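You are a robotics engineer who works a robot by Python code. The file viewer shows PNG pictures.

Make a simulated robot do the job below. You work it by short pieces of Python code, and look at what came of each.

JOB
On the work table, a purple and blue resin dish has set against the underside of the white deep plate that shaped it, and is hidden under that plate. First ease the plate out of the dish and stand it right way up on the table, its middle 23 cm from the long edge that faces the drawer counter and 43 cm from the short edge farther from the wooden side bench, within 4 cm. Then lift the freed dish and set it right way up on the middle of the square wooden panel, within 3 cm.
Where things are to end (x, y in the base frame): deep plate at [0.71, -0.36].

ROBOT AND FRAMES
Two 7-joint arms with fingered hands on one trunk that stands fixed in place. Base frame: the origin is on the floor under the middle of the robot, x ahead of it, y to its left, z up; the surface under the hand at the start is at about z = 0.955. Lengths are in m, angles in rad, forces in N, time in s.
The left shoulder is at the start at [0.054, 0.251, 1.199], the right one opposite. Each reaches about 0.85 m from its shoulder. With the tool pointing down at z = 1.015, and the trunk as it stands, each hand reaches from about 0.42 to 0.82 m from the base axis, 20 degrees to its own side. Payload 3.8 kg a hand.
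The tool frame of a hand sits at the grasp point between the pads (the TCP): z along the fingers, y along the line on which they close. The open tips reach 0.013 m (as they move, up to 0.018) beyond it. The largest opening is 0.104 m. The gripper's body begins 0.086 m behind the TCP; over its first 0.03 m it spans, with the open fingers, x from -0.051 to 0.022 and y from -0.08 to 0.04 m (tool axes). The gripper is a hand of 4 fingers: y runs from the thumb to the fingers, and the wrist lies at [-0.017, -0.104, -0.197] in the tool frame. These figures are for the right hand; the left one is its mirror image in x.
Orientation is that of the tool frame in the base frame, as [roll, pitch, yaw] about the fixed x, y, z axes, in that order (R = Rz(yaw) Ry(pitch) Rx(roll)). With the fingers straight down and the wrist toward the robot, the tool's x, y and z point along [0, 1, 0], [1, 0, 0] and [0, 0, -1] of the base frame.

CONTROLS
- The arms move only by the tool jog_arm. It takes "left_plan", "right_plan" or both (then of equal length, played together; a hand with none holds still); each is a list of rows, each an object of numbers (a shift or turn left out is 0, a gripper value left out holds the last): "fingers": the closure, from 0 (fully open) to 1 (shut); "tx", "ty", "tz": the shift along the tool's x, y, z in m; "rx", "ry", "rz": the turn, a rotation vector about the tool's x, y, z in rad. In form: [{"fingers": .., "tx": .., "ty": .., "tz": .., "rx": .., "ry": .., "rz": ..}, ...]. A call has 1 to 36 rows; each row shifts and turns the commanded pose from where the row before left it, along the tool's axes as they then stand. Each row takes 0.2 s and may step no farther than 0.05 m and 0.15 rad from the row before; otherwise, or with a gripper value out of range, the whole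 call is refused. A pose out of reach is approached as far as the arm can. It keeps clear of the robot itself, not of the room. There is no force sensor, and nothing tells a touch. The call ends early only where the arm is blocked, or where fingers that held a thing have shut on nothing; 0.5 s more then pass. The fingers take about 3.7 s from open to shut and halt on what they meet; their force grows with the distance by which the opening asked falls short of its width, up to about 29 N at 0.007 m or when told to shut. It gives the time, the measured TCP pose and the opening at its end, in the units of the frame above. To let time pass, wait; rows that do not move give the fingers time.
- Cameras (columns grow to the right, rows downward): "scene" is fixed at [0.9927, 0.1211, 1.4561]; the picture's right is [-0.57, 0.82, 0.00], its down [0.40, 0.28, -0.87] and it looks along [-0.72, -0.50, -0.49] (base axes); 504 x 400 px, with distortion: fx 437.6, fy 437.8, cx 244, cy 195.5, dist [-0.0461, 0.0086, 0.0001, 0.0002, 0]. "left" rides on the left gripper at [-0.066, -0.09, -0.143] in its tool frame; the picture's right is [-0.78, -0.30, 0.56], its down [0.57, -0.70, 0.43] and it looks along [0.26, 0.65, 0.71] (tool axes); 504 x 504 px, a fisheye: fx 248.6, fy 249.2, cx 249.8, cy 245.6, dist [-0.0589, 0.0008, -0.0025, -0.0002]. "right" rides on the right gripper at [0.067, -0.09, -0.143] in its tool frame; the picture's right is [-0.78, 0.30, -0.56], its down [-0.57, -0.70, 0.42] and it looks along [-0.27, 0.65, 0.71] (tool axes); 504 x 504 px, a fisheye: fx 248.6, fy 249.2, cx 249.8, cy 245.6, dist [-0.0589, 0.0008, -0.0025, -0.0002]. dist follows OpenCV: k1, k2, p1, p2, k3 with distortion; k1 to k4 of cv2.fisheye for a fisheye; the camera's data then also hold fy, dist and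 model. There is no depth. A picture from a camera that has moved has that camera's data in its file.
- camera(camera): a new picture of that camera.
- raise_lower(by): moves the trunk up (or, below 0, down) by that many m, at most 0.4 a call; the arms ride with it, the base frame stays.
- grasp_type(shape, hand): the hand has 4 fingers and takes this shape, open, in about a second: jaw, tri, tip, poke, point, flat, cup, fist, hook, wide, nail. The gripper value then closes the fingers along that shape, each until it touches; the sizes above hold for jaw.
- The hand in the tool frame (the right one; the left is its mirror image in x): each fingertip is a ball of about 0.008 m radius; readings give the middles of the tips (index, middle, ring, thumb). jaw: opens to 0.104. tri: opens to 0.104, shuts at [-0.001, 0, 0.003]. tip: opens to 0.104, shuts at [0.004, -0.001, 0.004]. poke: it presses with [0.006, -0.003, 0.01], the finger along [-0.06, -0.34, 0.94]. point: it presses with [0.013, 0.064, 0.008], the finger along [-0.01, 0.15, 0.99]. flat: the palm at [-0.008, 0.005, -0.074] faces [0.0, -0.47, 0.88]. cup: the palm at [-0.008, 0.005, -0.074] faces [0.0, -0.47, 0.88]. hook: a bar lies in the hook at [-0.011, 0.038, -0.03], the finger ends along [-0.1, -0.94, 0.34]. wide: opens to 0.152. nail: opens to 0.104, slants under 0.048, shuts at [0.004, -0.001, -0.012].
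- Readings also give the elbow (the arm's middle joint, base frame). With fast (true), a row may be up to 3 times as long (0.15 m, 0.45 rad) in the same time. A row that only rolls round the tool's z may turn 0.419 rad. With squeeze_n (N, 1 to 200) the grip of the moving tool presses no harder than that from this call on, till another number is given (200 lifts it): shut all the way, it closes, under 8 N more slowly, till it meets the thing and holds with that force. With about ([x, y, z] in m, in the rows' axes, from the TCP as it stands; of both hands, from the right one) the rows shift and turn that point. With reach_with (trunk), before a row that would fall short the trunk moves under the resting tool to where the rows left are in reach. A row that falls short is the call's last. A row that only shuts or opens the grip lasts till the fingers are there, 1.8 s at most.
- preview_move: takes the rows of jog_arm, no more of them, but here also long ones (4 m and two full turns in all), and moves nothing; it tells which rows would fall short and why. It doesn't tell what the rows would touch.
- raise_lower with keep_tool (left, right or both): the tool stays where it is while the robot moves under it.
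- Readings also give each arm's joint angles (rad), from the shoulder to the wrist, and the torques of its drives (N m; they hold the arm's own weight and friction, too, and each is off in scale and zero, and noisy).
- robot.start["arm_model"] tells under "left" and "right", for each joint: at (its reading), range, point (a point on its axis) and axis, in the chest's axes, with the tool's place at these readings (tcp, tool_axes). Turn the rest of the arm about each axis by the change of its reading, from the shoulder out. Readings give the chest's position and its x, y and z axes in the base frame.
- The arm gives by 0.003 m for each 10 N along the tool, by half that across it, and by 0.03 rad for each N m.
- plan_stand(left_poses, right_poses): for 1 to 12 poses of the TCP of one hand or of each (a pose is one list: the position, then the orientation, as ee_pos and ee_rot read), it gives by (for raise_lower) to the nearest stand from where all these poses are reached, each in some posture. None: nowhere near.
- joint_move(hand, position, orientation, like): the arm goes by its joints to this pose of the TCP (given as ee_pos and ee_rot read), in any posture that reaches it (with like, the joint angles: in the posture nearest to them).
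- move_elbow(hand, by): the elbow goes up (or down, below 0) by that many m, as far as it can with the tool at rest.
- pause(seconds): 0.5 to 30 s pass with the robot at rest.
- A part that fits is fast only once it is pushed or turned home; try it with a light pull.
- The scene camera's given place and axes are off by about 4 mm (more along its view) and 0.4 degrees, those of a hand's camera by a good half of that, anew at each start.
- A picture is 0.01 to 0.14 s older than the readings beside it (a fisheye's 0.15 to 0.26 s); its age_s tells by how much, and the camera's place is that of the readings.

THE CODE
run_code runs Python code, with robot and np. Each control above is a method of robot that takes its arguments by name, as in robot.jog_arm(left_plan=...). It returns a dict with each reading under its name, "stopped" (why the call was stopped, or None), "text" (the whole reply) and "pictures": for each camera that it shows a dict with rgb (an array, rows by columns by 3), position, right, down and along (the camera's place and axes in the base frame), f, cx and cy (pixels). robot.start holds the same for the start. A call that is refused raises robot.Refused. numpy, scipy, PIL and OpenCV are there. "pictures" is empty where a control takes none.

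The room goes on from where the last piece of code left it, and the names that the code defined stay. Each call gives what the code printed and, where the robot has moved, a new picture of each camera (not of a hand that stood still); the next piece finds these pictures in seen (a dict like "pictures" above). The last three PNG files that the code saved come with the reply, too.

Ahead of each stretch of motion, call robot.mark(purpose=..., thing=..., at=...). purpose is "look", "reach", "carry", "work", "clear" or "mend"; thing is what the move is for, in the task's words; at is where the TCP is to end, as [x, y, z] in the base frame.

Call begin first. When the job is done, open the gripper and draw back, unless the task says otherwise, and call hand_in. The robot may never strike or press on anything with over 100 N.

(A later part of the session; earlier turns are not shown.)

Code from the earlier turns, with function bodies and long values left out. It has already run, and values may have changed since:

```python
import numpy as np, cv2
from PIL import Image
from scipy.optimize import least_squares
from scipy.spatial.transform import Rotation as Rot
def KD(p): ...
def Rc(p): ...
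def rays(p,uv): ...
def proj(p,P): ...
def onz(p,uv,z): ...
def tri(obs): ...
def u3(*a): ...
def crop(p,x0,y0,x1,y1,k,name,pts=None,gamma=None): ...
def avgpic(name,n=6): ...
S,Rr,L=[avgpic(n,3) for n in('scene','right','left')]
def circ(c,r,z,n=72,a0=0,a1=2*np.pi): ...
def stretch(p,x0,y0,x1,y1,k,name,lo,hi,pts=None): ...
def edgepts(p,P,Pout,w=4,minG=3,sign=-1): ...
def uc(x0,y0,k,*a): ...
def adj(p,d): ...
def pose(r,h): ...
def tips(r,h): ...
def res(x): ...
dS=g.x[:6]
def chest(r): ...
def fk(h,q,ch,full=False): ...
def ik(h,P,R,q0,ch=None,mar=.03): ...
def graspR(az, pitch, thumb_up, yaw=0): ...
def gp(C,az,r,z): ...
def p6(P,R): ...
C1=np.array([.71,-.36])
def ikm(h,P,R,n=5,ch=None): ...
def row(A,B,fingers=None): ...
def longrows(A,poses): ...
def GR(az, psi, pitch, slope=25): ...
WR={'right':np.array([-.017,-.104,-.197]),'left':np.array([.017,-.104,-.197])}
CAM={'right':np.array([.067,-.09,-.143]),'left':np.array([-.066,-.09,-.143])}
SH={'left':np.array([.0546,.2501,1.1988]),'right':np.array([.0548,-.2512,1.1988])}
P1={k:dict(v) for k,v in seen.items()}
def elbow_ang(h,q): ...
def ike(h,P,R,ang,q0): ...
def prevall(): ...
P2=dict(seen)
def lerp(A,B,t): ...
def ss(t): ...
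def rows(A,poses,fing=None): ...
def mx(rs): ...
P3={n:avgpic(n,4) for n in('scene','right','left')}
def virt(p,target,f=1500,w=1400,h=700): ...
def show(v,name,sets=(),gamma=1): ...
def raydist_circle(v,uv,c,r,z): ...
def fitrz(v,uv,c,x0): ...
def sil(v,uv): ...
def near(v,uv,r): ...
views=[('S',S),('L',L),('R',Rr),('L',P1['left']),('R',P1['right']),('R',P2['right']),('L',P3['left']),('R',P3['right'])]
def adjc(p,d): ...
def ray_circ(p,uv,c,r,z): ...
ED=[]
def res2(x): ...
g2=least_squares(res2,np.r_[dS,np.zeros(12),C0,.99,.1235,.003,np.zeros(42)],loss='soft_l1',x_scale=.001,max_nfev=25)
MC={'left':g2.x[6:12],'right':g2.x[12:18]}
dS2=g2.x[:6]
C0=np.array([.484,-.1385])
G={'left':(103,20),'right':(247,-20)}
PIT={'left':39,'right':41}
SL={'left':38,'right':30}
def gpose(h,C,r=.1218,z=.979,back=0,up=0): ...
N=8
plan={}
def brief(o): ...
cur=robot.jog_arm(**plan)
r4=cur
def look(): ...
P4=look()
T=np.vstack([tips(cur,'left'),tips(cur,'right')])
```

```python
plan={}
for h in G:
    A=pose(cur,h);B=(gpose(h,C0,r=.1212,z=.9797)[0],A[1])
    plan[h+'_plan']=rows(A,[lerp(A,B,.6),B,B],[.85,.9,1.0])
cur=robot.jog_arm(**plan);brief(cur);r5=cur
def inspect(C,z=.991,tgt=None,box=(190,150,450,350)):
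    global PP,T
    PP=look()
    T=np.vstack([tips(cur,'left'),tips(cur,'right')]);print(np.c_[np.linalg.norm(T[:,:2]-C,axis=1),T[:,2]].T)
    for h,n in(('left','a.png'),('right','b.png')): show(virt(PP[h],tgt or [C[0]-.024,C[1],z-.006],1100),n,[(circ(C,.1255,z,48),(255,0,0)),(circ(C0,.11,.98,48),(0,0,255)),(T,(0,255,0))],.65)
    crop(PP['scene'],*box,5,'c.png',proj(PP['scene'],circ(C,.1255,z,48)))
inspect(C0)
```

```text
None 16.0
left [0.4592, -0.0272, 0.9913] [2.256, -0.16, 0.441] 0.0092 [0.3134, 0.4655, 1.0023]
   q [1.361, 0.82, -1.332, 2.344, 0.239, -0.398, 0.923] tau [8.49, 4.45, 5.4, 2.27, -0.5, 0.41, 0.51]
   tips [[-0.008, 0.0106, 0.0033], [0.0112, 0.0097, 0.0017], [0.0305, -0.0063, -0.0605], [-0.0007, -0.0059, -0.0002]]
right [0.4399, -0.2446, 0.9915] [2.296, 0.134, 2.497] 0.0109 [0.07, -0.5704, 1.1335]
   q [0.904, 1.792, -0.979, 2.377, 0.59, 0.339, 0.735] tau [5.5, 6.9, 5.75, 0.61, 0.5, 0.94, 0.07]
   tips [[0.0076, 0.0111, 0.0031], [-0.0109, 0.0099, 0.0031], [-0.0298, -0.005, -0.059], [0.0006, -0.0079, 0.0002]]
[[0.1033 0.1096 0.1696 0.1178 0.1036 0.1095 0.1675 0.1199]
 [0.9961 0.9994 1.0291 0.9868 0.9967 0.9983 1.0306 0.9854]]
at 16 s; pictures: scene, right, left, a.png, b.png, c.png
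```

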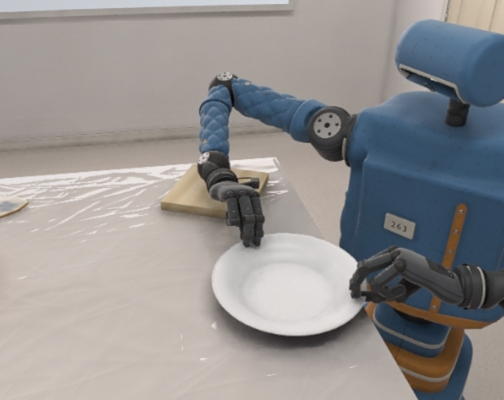

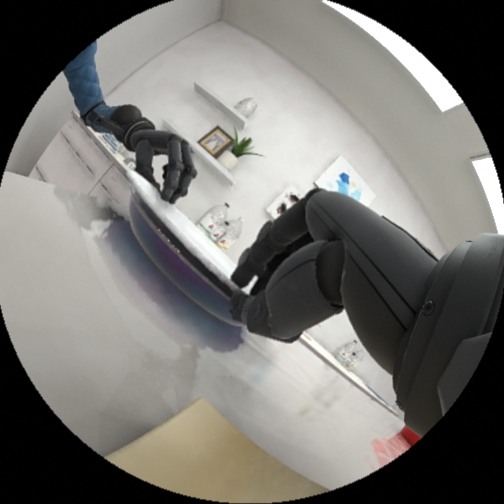

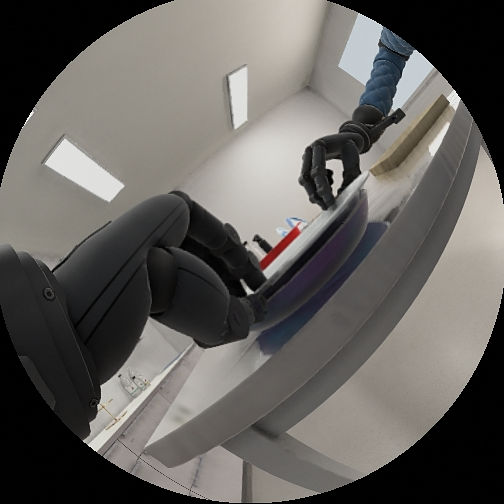

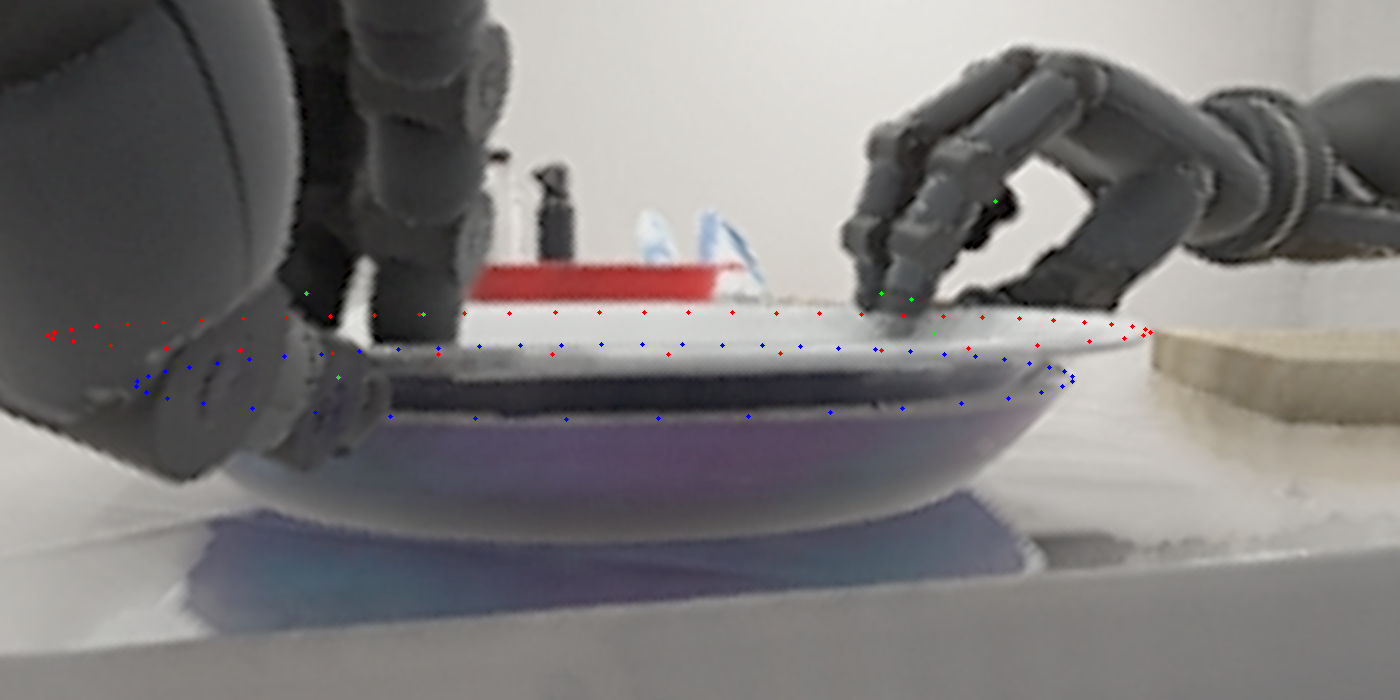

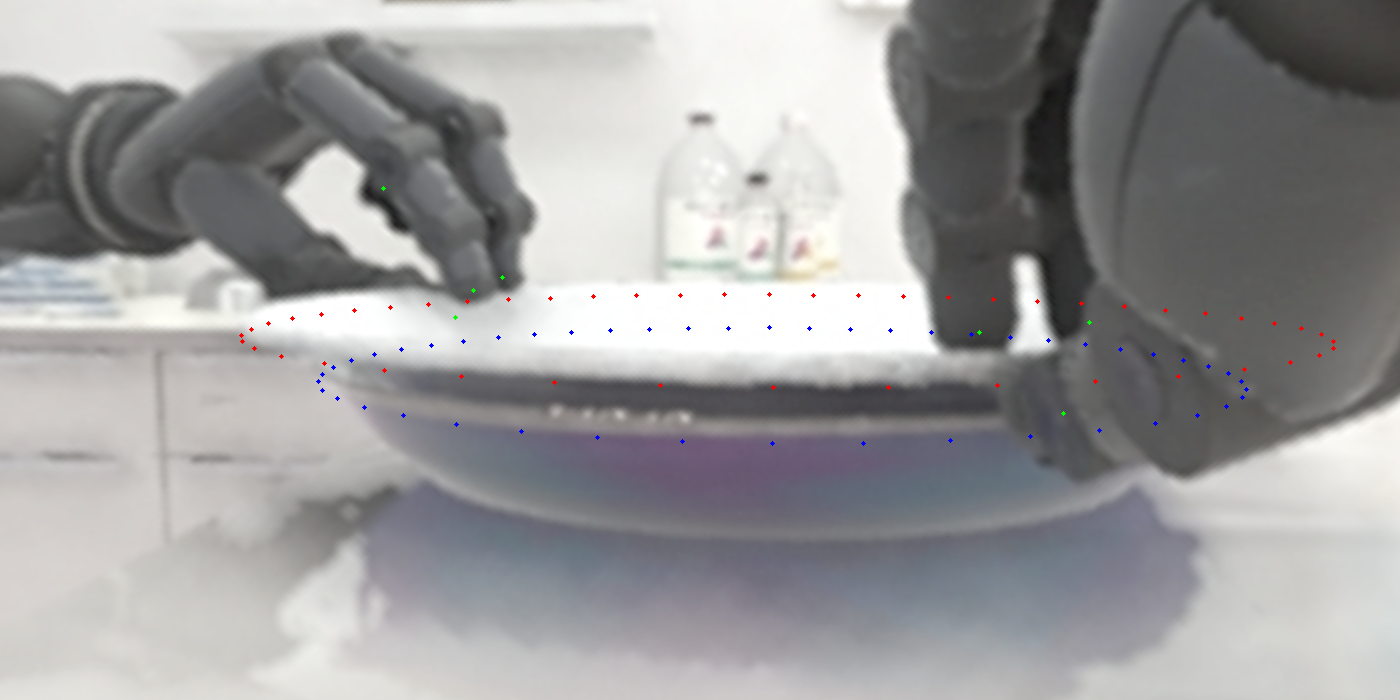

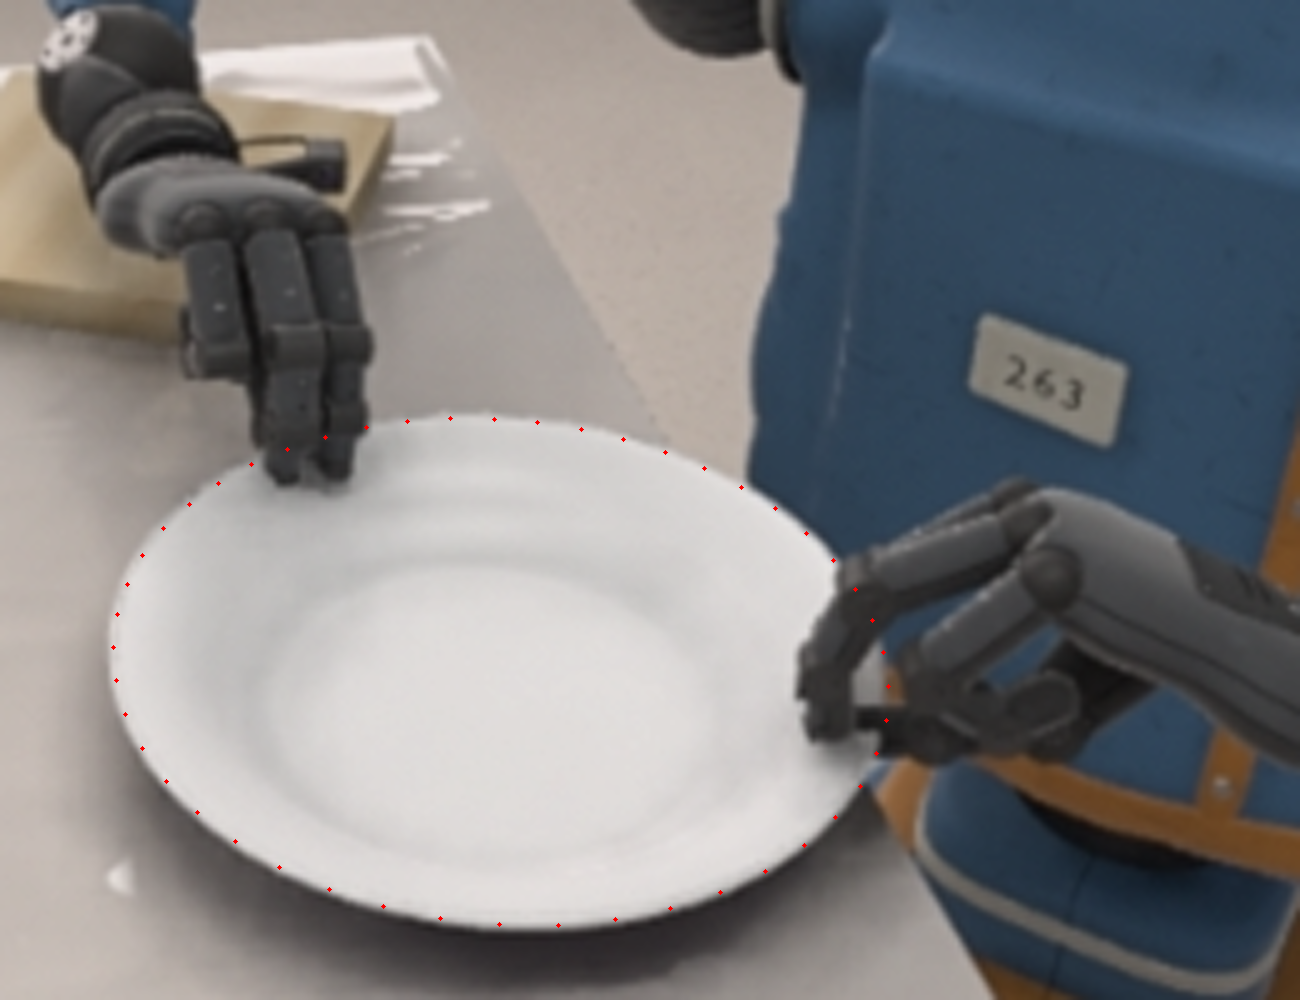

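```python
P5=PP
def panel(items,name,w=600,h=450,f=5000,gam=.6):
    ims=[]
    for rowi in items:
        r_=[]
        for p,tg,ff,sets in rowi:
            v=virt(p,tg,ff,w,h);show(v,'tmp.png',sets,gam);r_.append(np.array(Image.open('tmp.png')))
        ims.append(np.hstack(r_))
    Image.fromarray(np.vstack(ims)).save(name);import os;os.remove('tmp.png')
def st(r): return [(circ(C0,.1255,.991,180),(255,0,0)),(circ(C0,.11,.98,180),(0,0,255)),(np.vstack([tips(r,'left'),tips(r,'right')]),(0,255,0))]
tl=tips(r5,'left')[3];tr=tips(r5,'right')[3]
panel([[(P['scene'],tl,5500,st(r)),(P['left'],tl,1700,st(r)),(P['right'],tl,3000,st(r))] for P,r in((P4,r4),(P5,r5))],'a.png')
panel([[(P['scene'],tr,5500,st(r)),(P['right'],tr,1700,st(r)),(P['left'],tr,3000,st(r))] for P,r in((P4,r4),(P5,r5))],'b.png')
print(cur['text'])
```

```text
clock: 16.0
left_ee_pos: [0.4592, -0.0272, 0.9913]
left_ee_rot: [2.256, -0.16, 0.441]
left_gripper_width: 0.0092
left_shape: tri
left_fingertips: [[-0.008, 0.0106, 0.0033], [0.0112, 0.0097, 0.0017], [0.0305, -0.0063, -0.0605], [-0.0007, -0.0059, -0.0002]]
left_joint angles: [1.361, 0.82, -1.332, 2.344, 0.239, -0.398, 0.923]
left_joint torques: [8.49, 4.45, 5.4, 2.27, -0.5, 0.41, 0.51]
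left_elbow: [0.3134, 0.4655, 1.0023]
right_ee_pos: [0.4399, -0.2446, 0.9915]
right_ee_rot: [2.296, 0.134, 2.497]
right_gripper_width: 0.0109
right_shape: tri
right_fingertips: [[0.0076, 0.0111, 0.0031], [-0.0109, 0.0099, 0.0031], [-0.0298, -0.005, -0.059], [0.0006, -0.0079, 0.0002]]
right_joint angles: [0.904, 1.792, -0.979, 2.377, 0.59, 0.339, 0.735]
right_joint torques: [5.5, 6.9, 5.75, 0.61, 0.5, 0.94, 0.07]
right_elbow: [0.07, -0.5704, 1.1335]
left joints allow a turn about the tool's z of: [4.887, -1.745]
right joints allow a turn about the tool's z of: [0.175, -3.491]
trunk travel left (down, up): [-0.241, 0.515]
chest position: [0.0708, -0.0007, 1.09]
chest axes: [[0.9829, 0.0001, -0.184], [0.0, 1.0, 0.0008], [0.184, -0.0008, 0.9829]]
at 16 s; pictures: a.png, b.png
```

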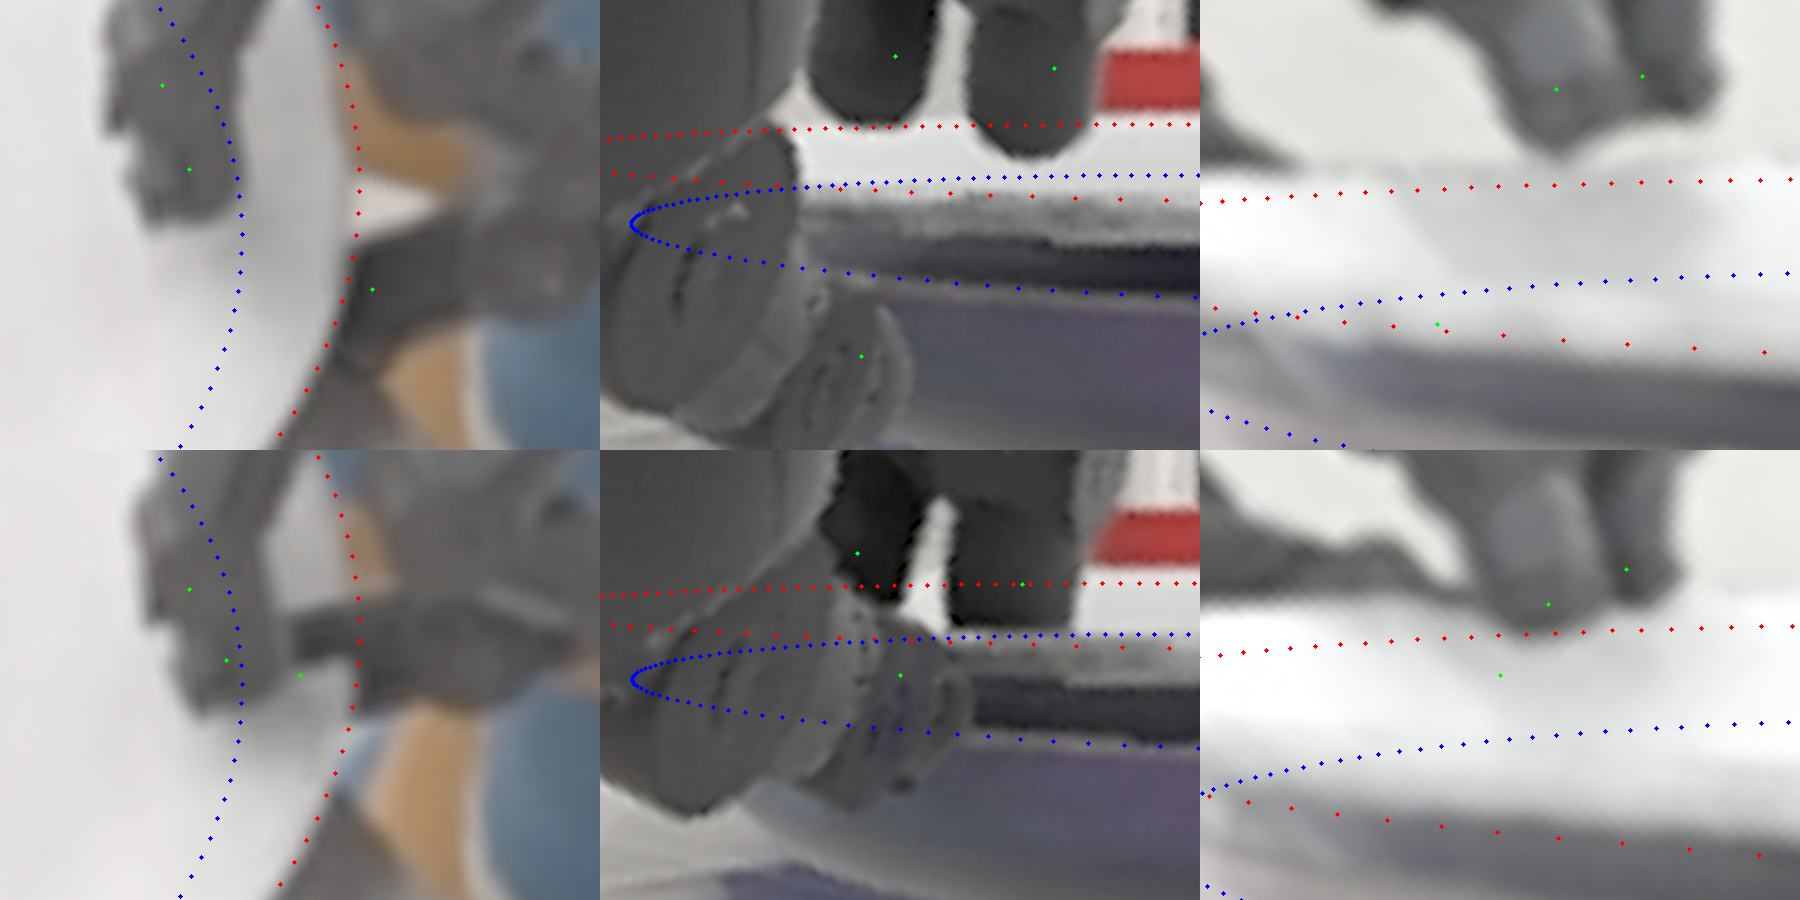

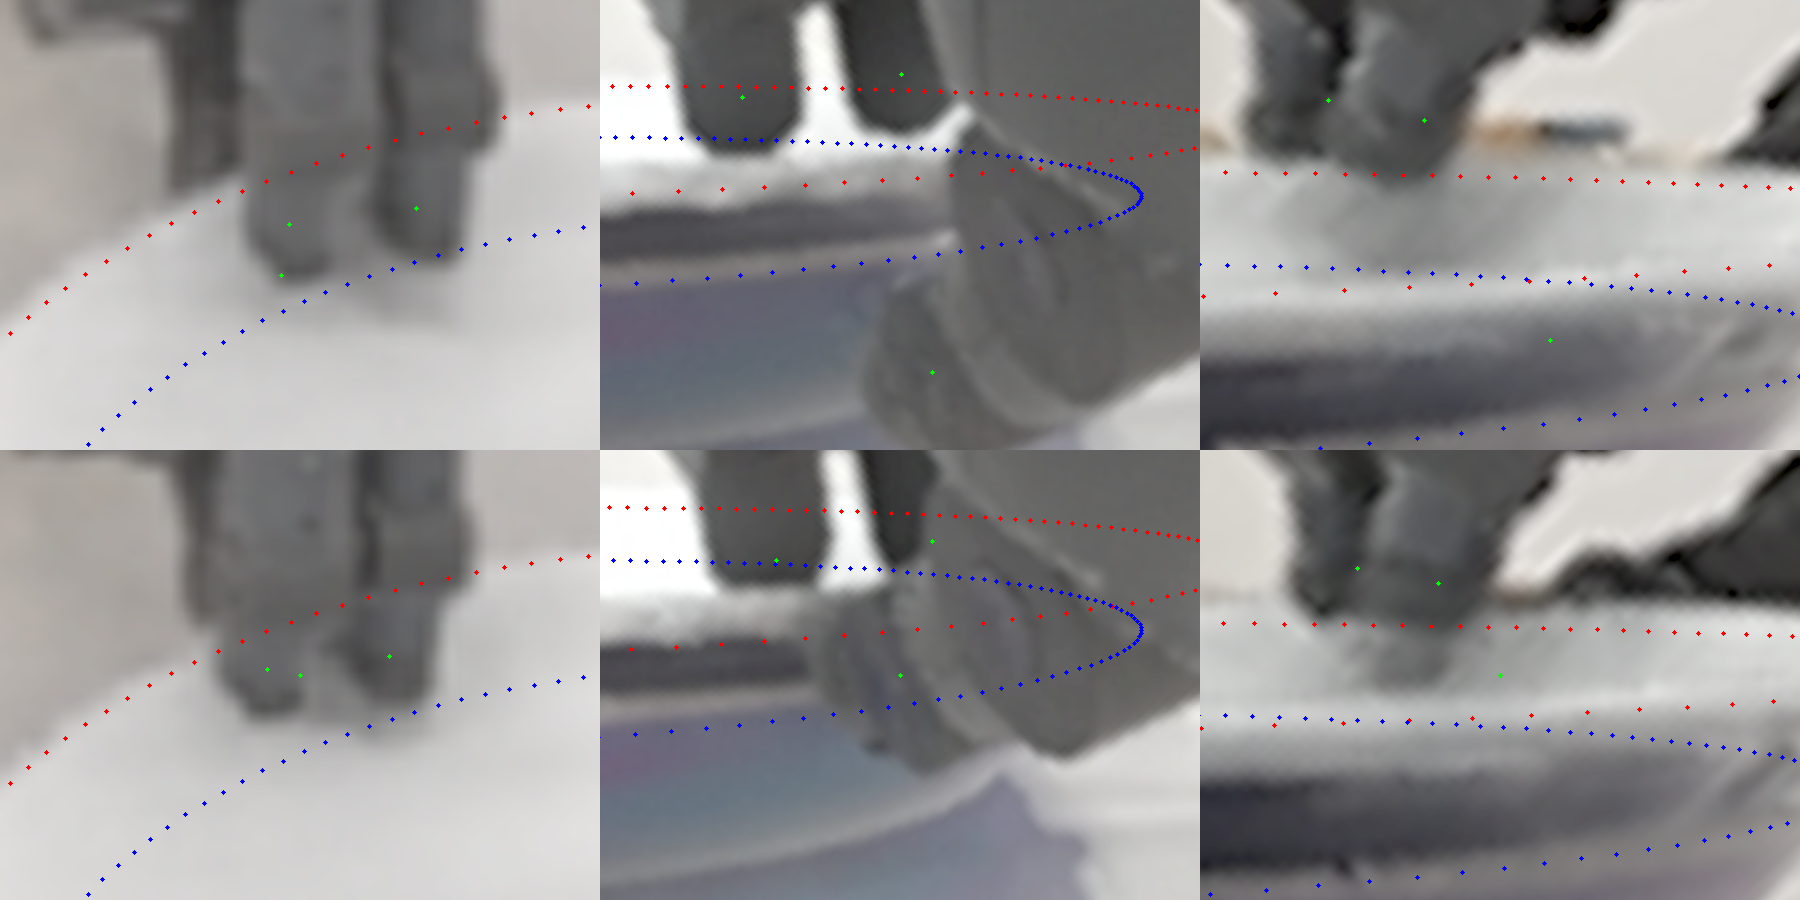

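```python
def shift_plan(d_list,hands=('left','right')):
    plan={}
    for h in hands:
        A=pose(cur,h);plan[h+'_plan']=rows(A,[(A[0]+np.array(d),A[1]) for d in d_list])
    return plan
robot.mark(purpose="carry",thing="white deep plate",at=[float(v) for v in gpose('right',C1,up=-.003)[0]])
cur=robot.jog_arm(**shift_plan([[0,0,.014*ss((i+1)/5)] for i in range(5)]));brief(cur);r6=cur
inspect(C0,1.005,[.46,-.138,.985]);P6=PP
```

```text
None 18.2
left [0.4572, -0.0276, 1.005] [2.259, -0.158, 0.442] 0.0075 [0.3179, 0.4669, 1.0123]
   q [1.407, 0.822, -1.332, 2.354, 0.283, -0.414, 0.927] tau [9.67, 3.34, 5.99, 2.59, -0.6, 0.57, 0.44]
   tips [[-0.008, 0.0106, 0.0033], [0.011, 0.0084, 0.0012], [0.0305, -0.0043, -0.0653], [-0.0003, -0.0065, 0.0013]]
right [0.4402, -0.2454, 1.0047] [2.29, 0.13, 2.497] 0.0045 [0.0679, -0.5666, 1.1423]
   q [0.897, 1.81, -0.934, 2.382, 0.579, 0.34, 0.789] tau [5.48, 6.85, 5.32, 0.04, 0.35, 0.51, -0.03]
   tips [[0.0078, 0.0094, 0.0029], [-0.0108, 0.0083, 0.0025], [-0.0306, -0.0053, -0.0638], [0.0001, -0.0065, 0.0005]]
[[0.1034 0.1105 0.1715 0.1173 0.1055 0.1116 0.1722 0.1195]
 [1.0098 1.0124 1.0475 0.9992 1.0088 1.0107 1.0464 0.9995]]
at 18 s; pictures: scene, right, left, a.png, b.png, c.png
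```

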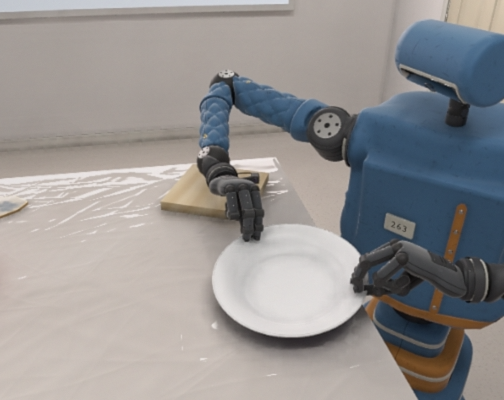

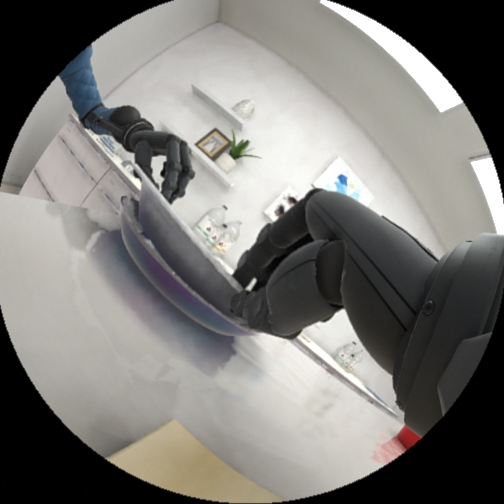

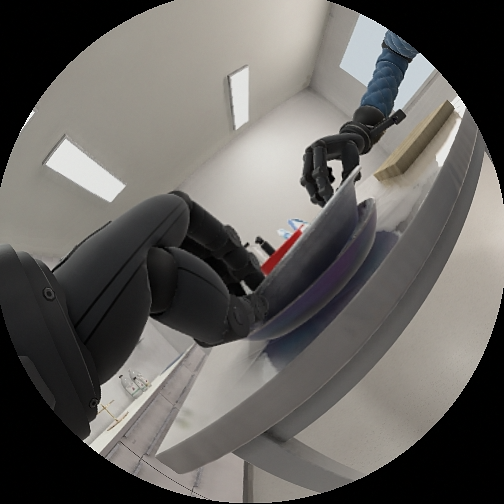

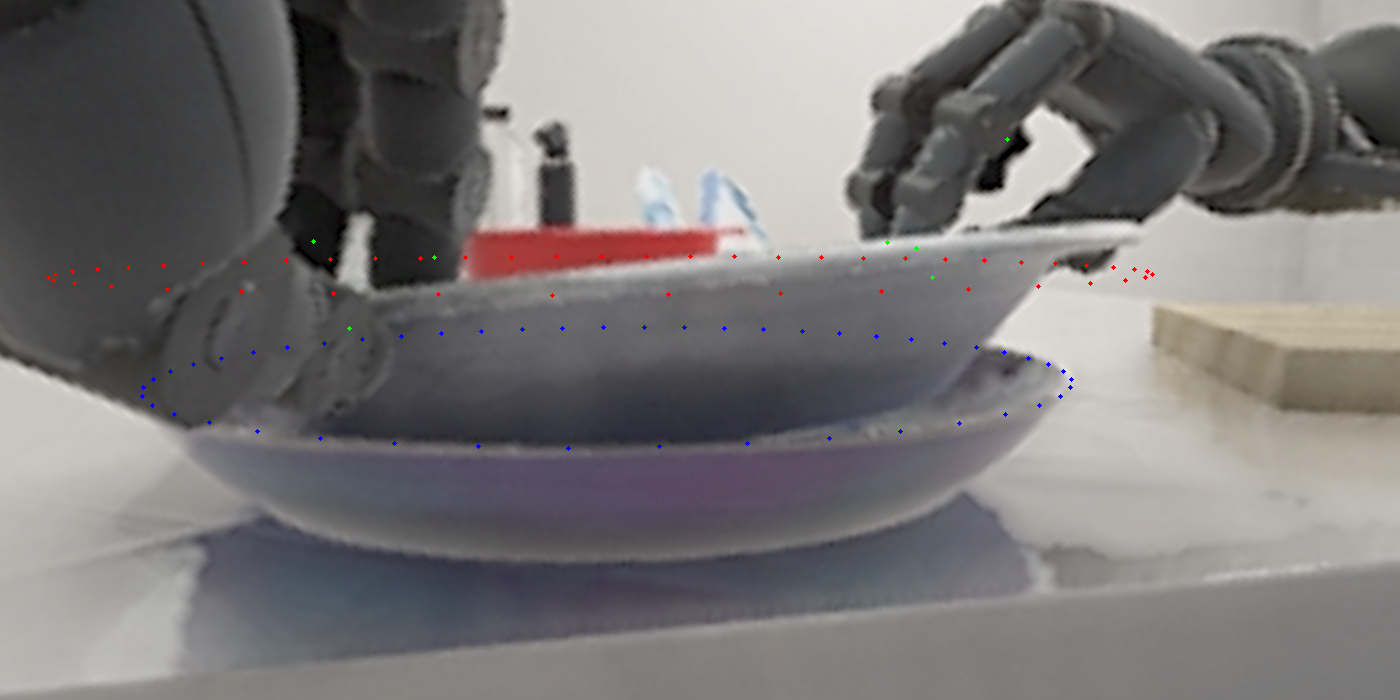

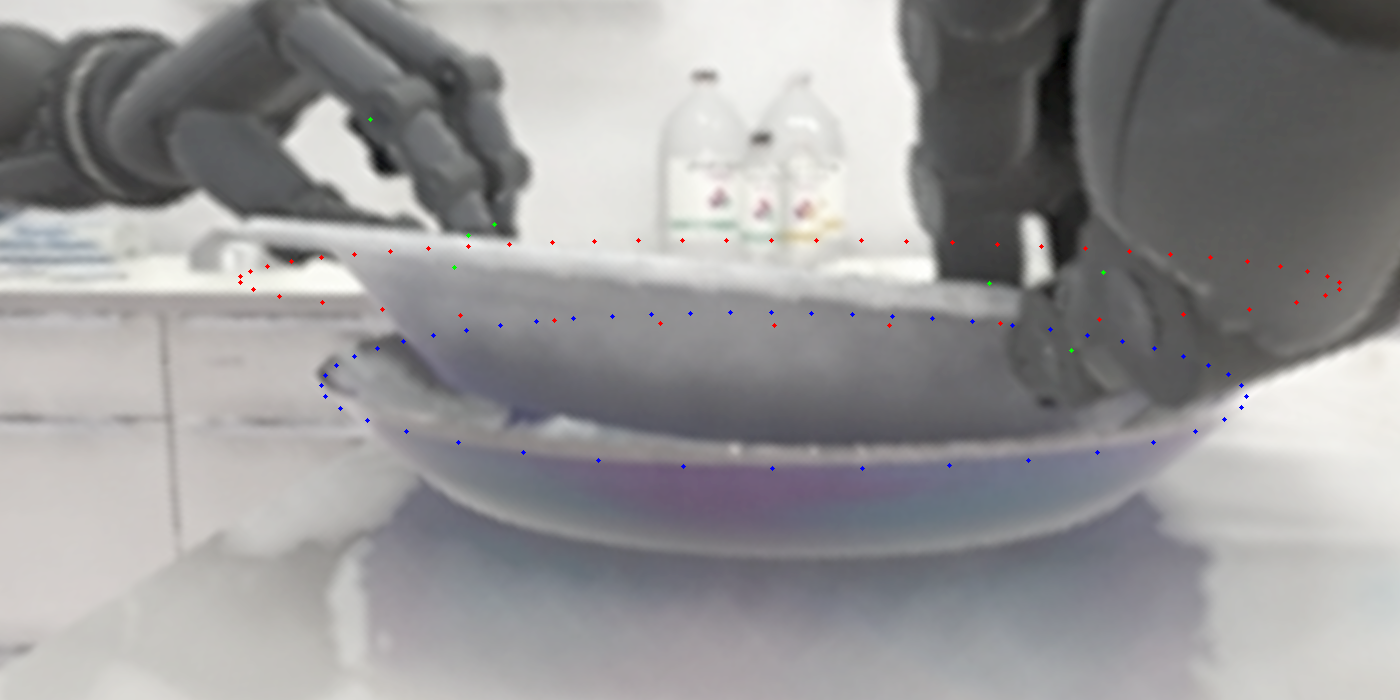

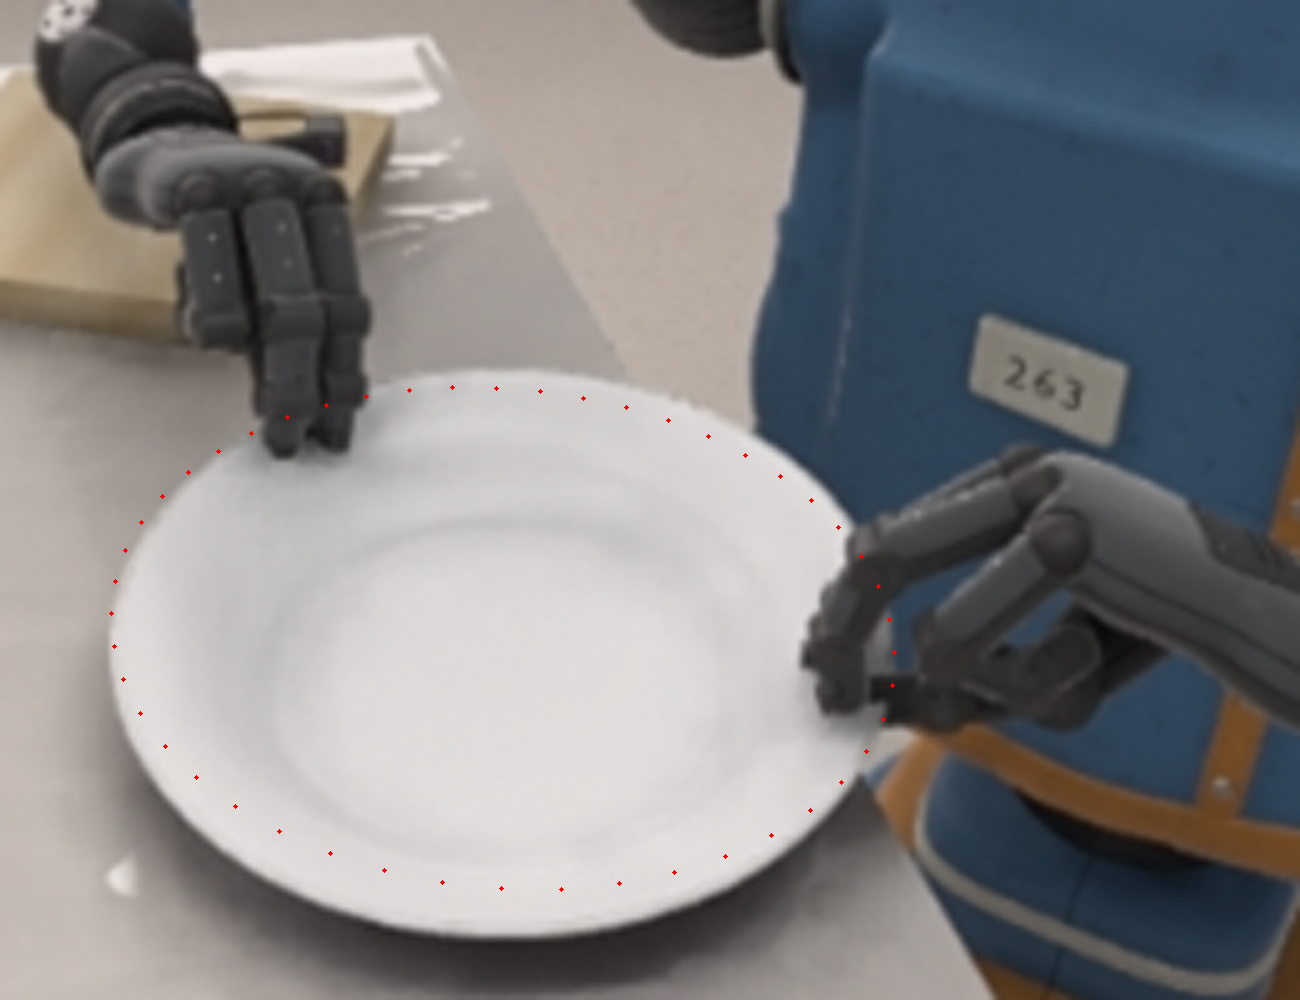

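```python
def plateR(x): return Rot.from_rotvec([x[3],x[4],0]).as_matrix()
def ring(x,r=.1235,n=72,dz=0): return circ([0,0],r,dz,n)@plateR(x).T+x[:3]
def ray_ring(p,uv,x,r=.123):
    d=rays(p,uv);Q=ring(x,r,360)-p['position'];t=d@Q.T;D2=(Q**2).sum(1)[None]-t**2
    i=D2.argmin(1);k=np.arange(len(d));a,b,c_=D2[k,i-1],D2[k,i],D2[k,(i+1)%360]
    dist=np.sqrt(np.maximum(b-(c_-a)**2/(8*(a-2*b+c_)),1e-12))
    n=plateR(x)[:,2];q=p['position']+d*(((x[:3]-p['position'])@n)/(d@n))[:,None]
    return dist*np.sign(np.linalg.norm(q-x[:3],axis=1)-r)
def fitplate(P,x0,extra=(),zsig=.004):
    p=P['scene'];x=np.array(x0,float)
    for w in(5,2.5):
        e=edgepts(p,ring(x,.1255,90),ring(x,.13,90),w=w);gg=cv2.erode(p['rgb'].mean(2),np.ones((7,7)))
        ins=e+(proj(p,x[:3])-e)*.05
        e=e[[0<u<503 and 0<v<399 and p['rgb'][int(v),int(u)].mean()>160 for u,v in ins]]
        def r(x):
            o=list((ray_ring(p,e,x)-.0022)/.001)+[(x[2]-x0[2])/zsig]
            for v,uv in extra:
                pts=proj(v,ring(x,.1245,3000));o+=[np.linalg.norm(pts-u,axis=1).min()/3 for u in np.array(uv,float)]
            return np.array(o)
        x=least_squares(r,x,loss='soft_l1',x_scale=[.001]*3+[.01]*2).x
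    return x
def inplate(r,x):
    q=(np.vstack([tips(r,'left'),tips(r,'right')])-x[:3])@plateR(x);q=q[[0,1,3,4,5,7]]
    print(np.c_[np.hypot(q[:,0],q[:,1]),q[:,2],np.degrees(np.arctan2(q[:,1],q[:,0]))%360].T)
x4=fitplate(P4,[*C0,.991,0,0]);print(x4);inplate(r4,x4)
x5=fitplate(P5,[*C0,.992,0,0]);print(x5);inplate(r5,x5)
vl=virt(P6['left'],[.46,-.138,.985],1100);vr=virt(P6['right'],[.46,-.138,.985],1100)
x6=fitplate(P6,[*C0,1.002,0,.11],[(vl,[(400,299),(600,279),(800,258),(1000,240),(1135,233)]),(vr,[(250,229),(500,249),(800,282),(1000,298)])]);print(x6);inplate(r6,x6)
v=virt(P6['left'],tips(r6,'right')[3]+[-.01,0,0],4000,1000,600);show(v,'a.png',[(T,(0,255,0))],.7)
v=virt(P6['right'],tips(r6,'left')[3]+[-.03,0,0],4000,1000,600);show(v,'b.png',[(T,(0,255,0))],.7)
```

```text
[ 0.4881 -0.1379  0.9946  0.0017 -0.0037]
[[  0.1006   0.1046   0.1278   0.1018   0.1058   0.1299]
 [  0.0087   0.01    -0.0203   0.0042   0.0063  -0.0231]
 [109.8841  99.5322 105.6857 241.2376 251.9038 244.6496]]
[ 0.4882 -0.1372  0.9946  0.0028 -0.0018]
[[  0.1033   0.1088   0.1176   0.1067   0.112    0.1228]
 [  0.0012   0.0045  -0.0081   0.0024   0.004   -0.0088]
 [108.7005  98.8692 105.1388 242.5313 251.8204 245.3452]]
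[ 0.4871 -0.1377  1.0019  0.0021  0.1196]
[[  0.1038   0.1104   0.1171   0.1078   0.1135   0.1212]
 [  0.0035   0.008   -0.0066   0.0012   0.0048  -0.008 ]
 [109.47   100.0772 104.9001 242.921  251.9311 246.584 ]]
at 18 s; pictures: a.png, b.png
```

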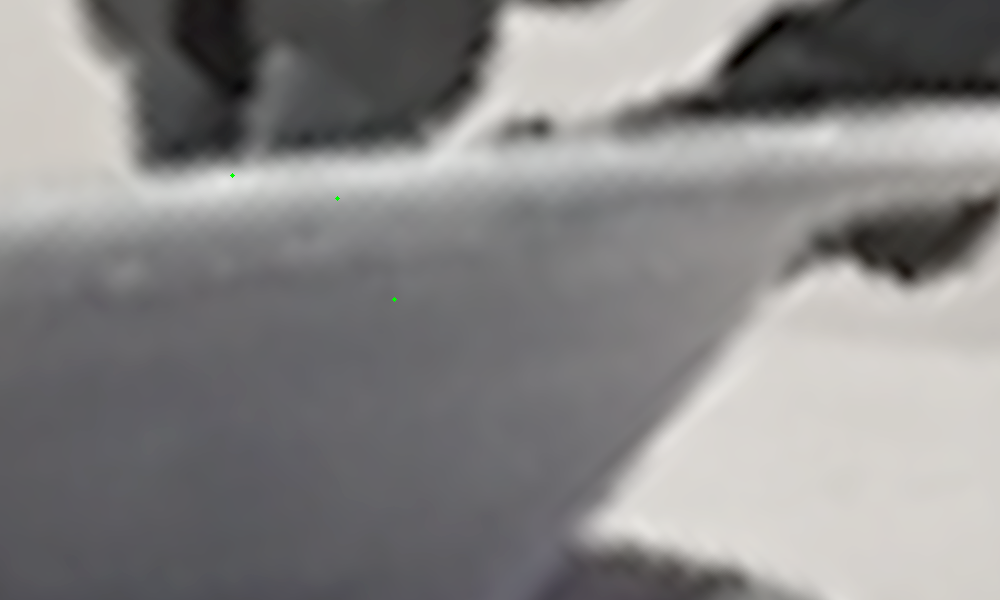

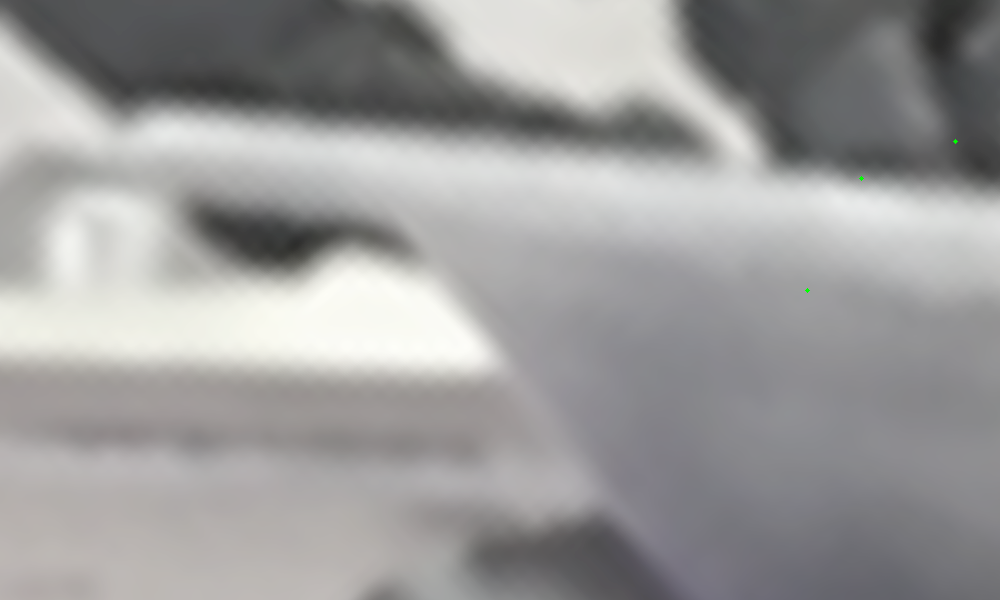

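```python
def both_plan(steps):
    # steps: (shift, angle about the line between the two grips, + = far side up)
    A={h:pose(cur,h) for h in G};u=A['right'][0]-A['left'][0];u/=np.linalg.norm(u)
    return {h+'_plan':rows(A[h],[(A[h][0]+np.array(d),Rot.from_rotvec(u*np.radians(a)).as_matrix()@A[h][1]) for d,a in steps]) for h in G}
def endpose(h,rs):
    P,R=pose(cur,h)
    for r in rs: P=P+R@[r['tx'],r['ty'],r['tz']];R=R@Rot.from_rotvec([r['rx'],r['ry'],r['rz']]).as_matrix()
    return P,R
plan=both_plan([([0,0,.016*ss((i+1)/6)],9*ss((i+1)/6)) for i in range(6)])
for h in G:
    P,R=endpose(h,plan[h+'_plan']);print(P,P+R@WR[h],P+R@CAM[h])
pv=robot.preview_move(**plan)['text'];print(pv)
P,R=endpose('right',plan['right_plan'])
if pv.startswith('every') and 1.005<(P+R@CAM['right'])[2]<1.03:
    cur=robot.jog_arm(**plan);brief(cur);r7=cur
    inspect(C0,1.021,[.46,-.138,.995]);P7=PP
    x7=fitplate(P7,[*C0,1.018,0,.12]);print(x7);inplate(r7,x7)
```

```text
[ 0.4572 -0.0276  1.021 ] [0.3666 0.1743 1.0517] [0.3237 0.0946 1.0092]
[ 0.4402 -0.2454  1.0207] [ 0.3111 -0.4242  1.0565] [ 0.2831 -0.3367  1.0148]
every row is in reach
left fingertips at the last pose, as now bent (base frame): [[0.453, -0.039, 1.025], [0.468, -0.028, 1.03], [0.45, 0.031, 1.062], [0.457, -0.024, 1.015]]
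right fingertips at the last pose, as now bent (base frame): [[0.438, -0.232, 1.025], [0.452, -0.245, 1.029], [0.423, -0.3, 1.062], [0.439, -0.248, 1.016]]
None 19.9
left [0.4567, -0.0266, 1.0209] [2.176, -0.296, 0.459] 0.0069 [0.314, 0.4669, 1.0024]
   q [1.358, 0.817, -1.278, 2.375, 0.162, -0.405, 0.876] tau [9.65, 3.1, 5.82, 3.07, -0.68, 0.84, 0.44]
   tips [[-0.008, 0.0106, 0.0033], [0.011, 0.0062, 0.0011], [0.0305, -0.0043, -0.0653], [-0.0003, -0.0065, 0.0013]]
right [0.4401, -0.245, 1.022] [2.202, 0.261, 2.484] 0.0038 [0.058, -0.5698, 1.1328]
   q [1.037, 1.813, -1.065, 2.396, 0.688, 0.386, 0.55] tau [4.72, 5.82, 5.67, 1.4, 0.37, 1.0, 0.03]
   tips [[0.0081, 0.0101, 0.0047], [-0.0113, 0.006, 0.0019], [-0.0306, -0.0053, -0.0638], [0.0015, -0.0071, 0.0028]]
[[0.1048 0.1133 0.1743 0.1181 0.1035 0.1134 0.1735 0.1172]
 [1.0251 1.0284 1.0619 1.015  1.0251 1.0285 1.0621 1.0145]]
[ 0.4879 -0.1379  1.0193  0.011   0.116 ]
[[  0.1056   0.1136   0.1181   0.106    0.1154   0.119 ]
 [  0.0005   0.0053  -0.0092   0.0011   0.0061  -0.0093]
 [110.1209 101.072  104.8342 242.1493 250.9378 246.3234]]
at 20 s; pictures: scene, right, left, a.png, b.png, c.png
```

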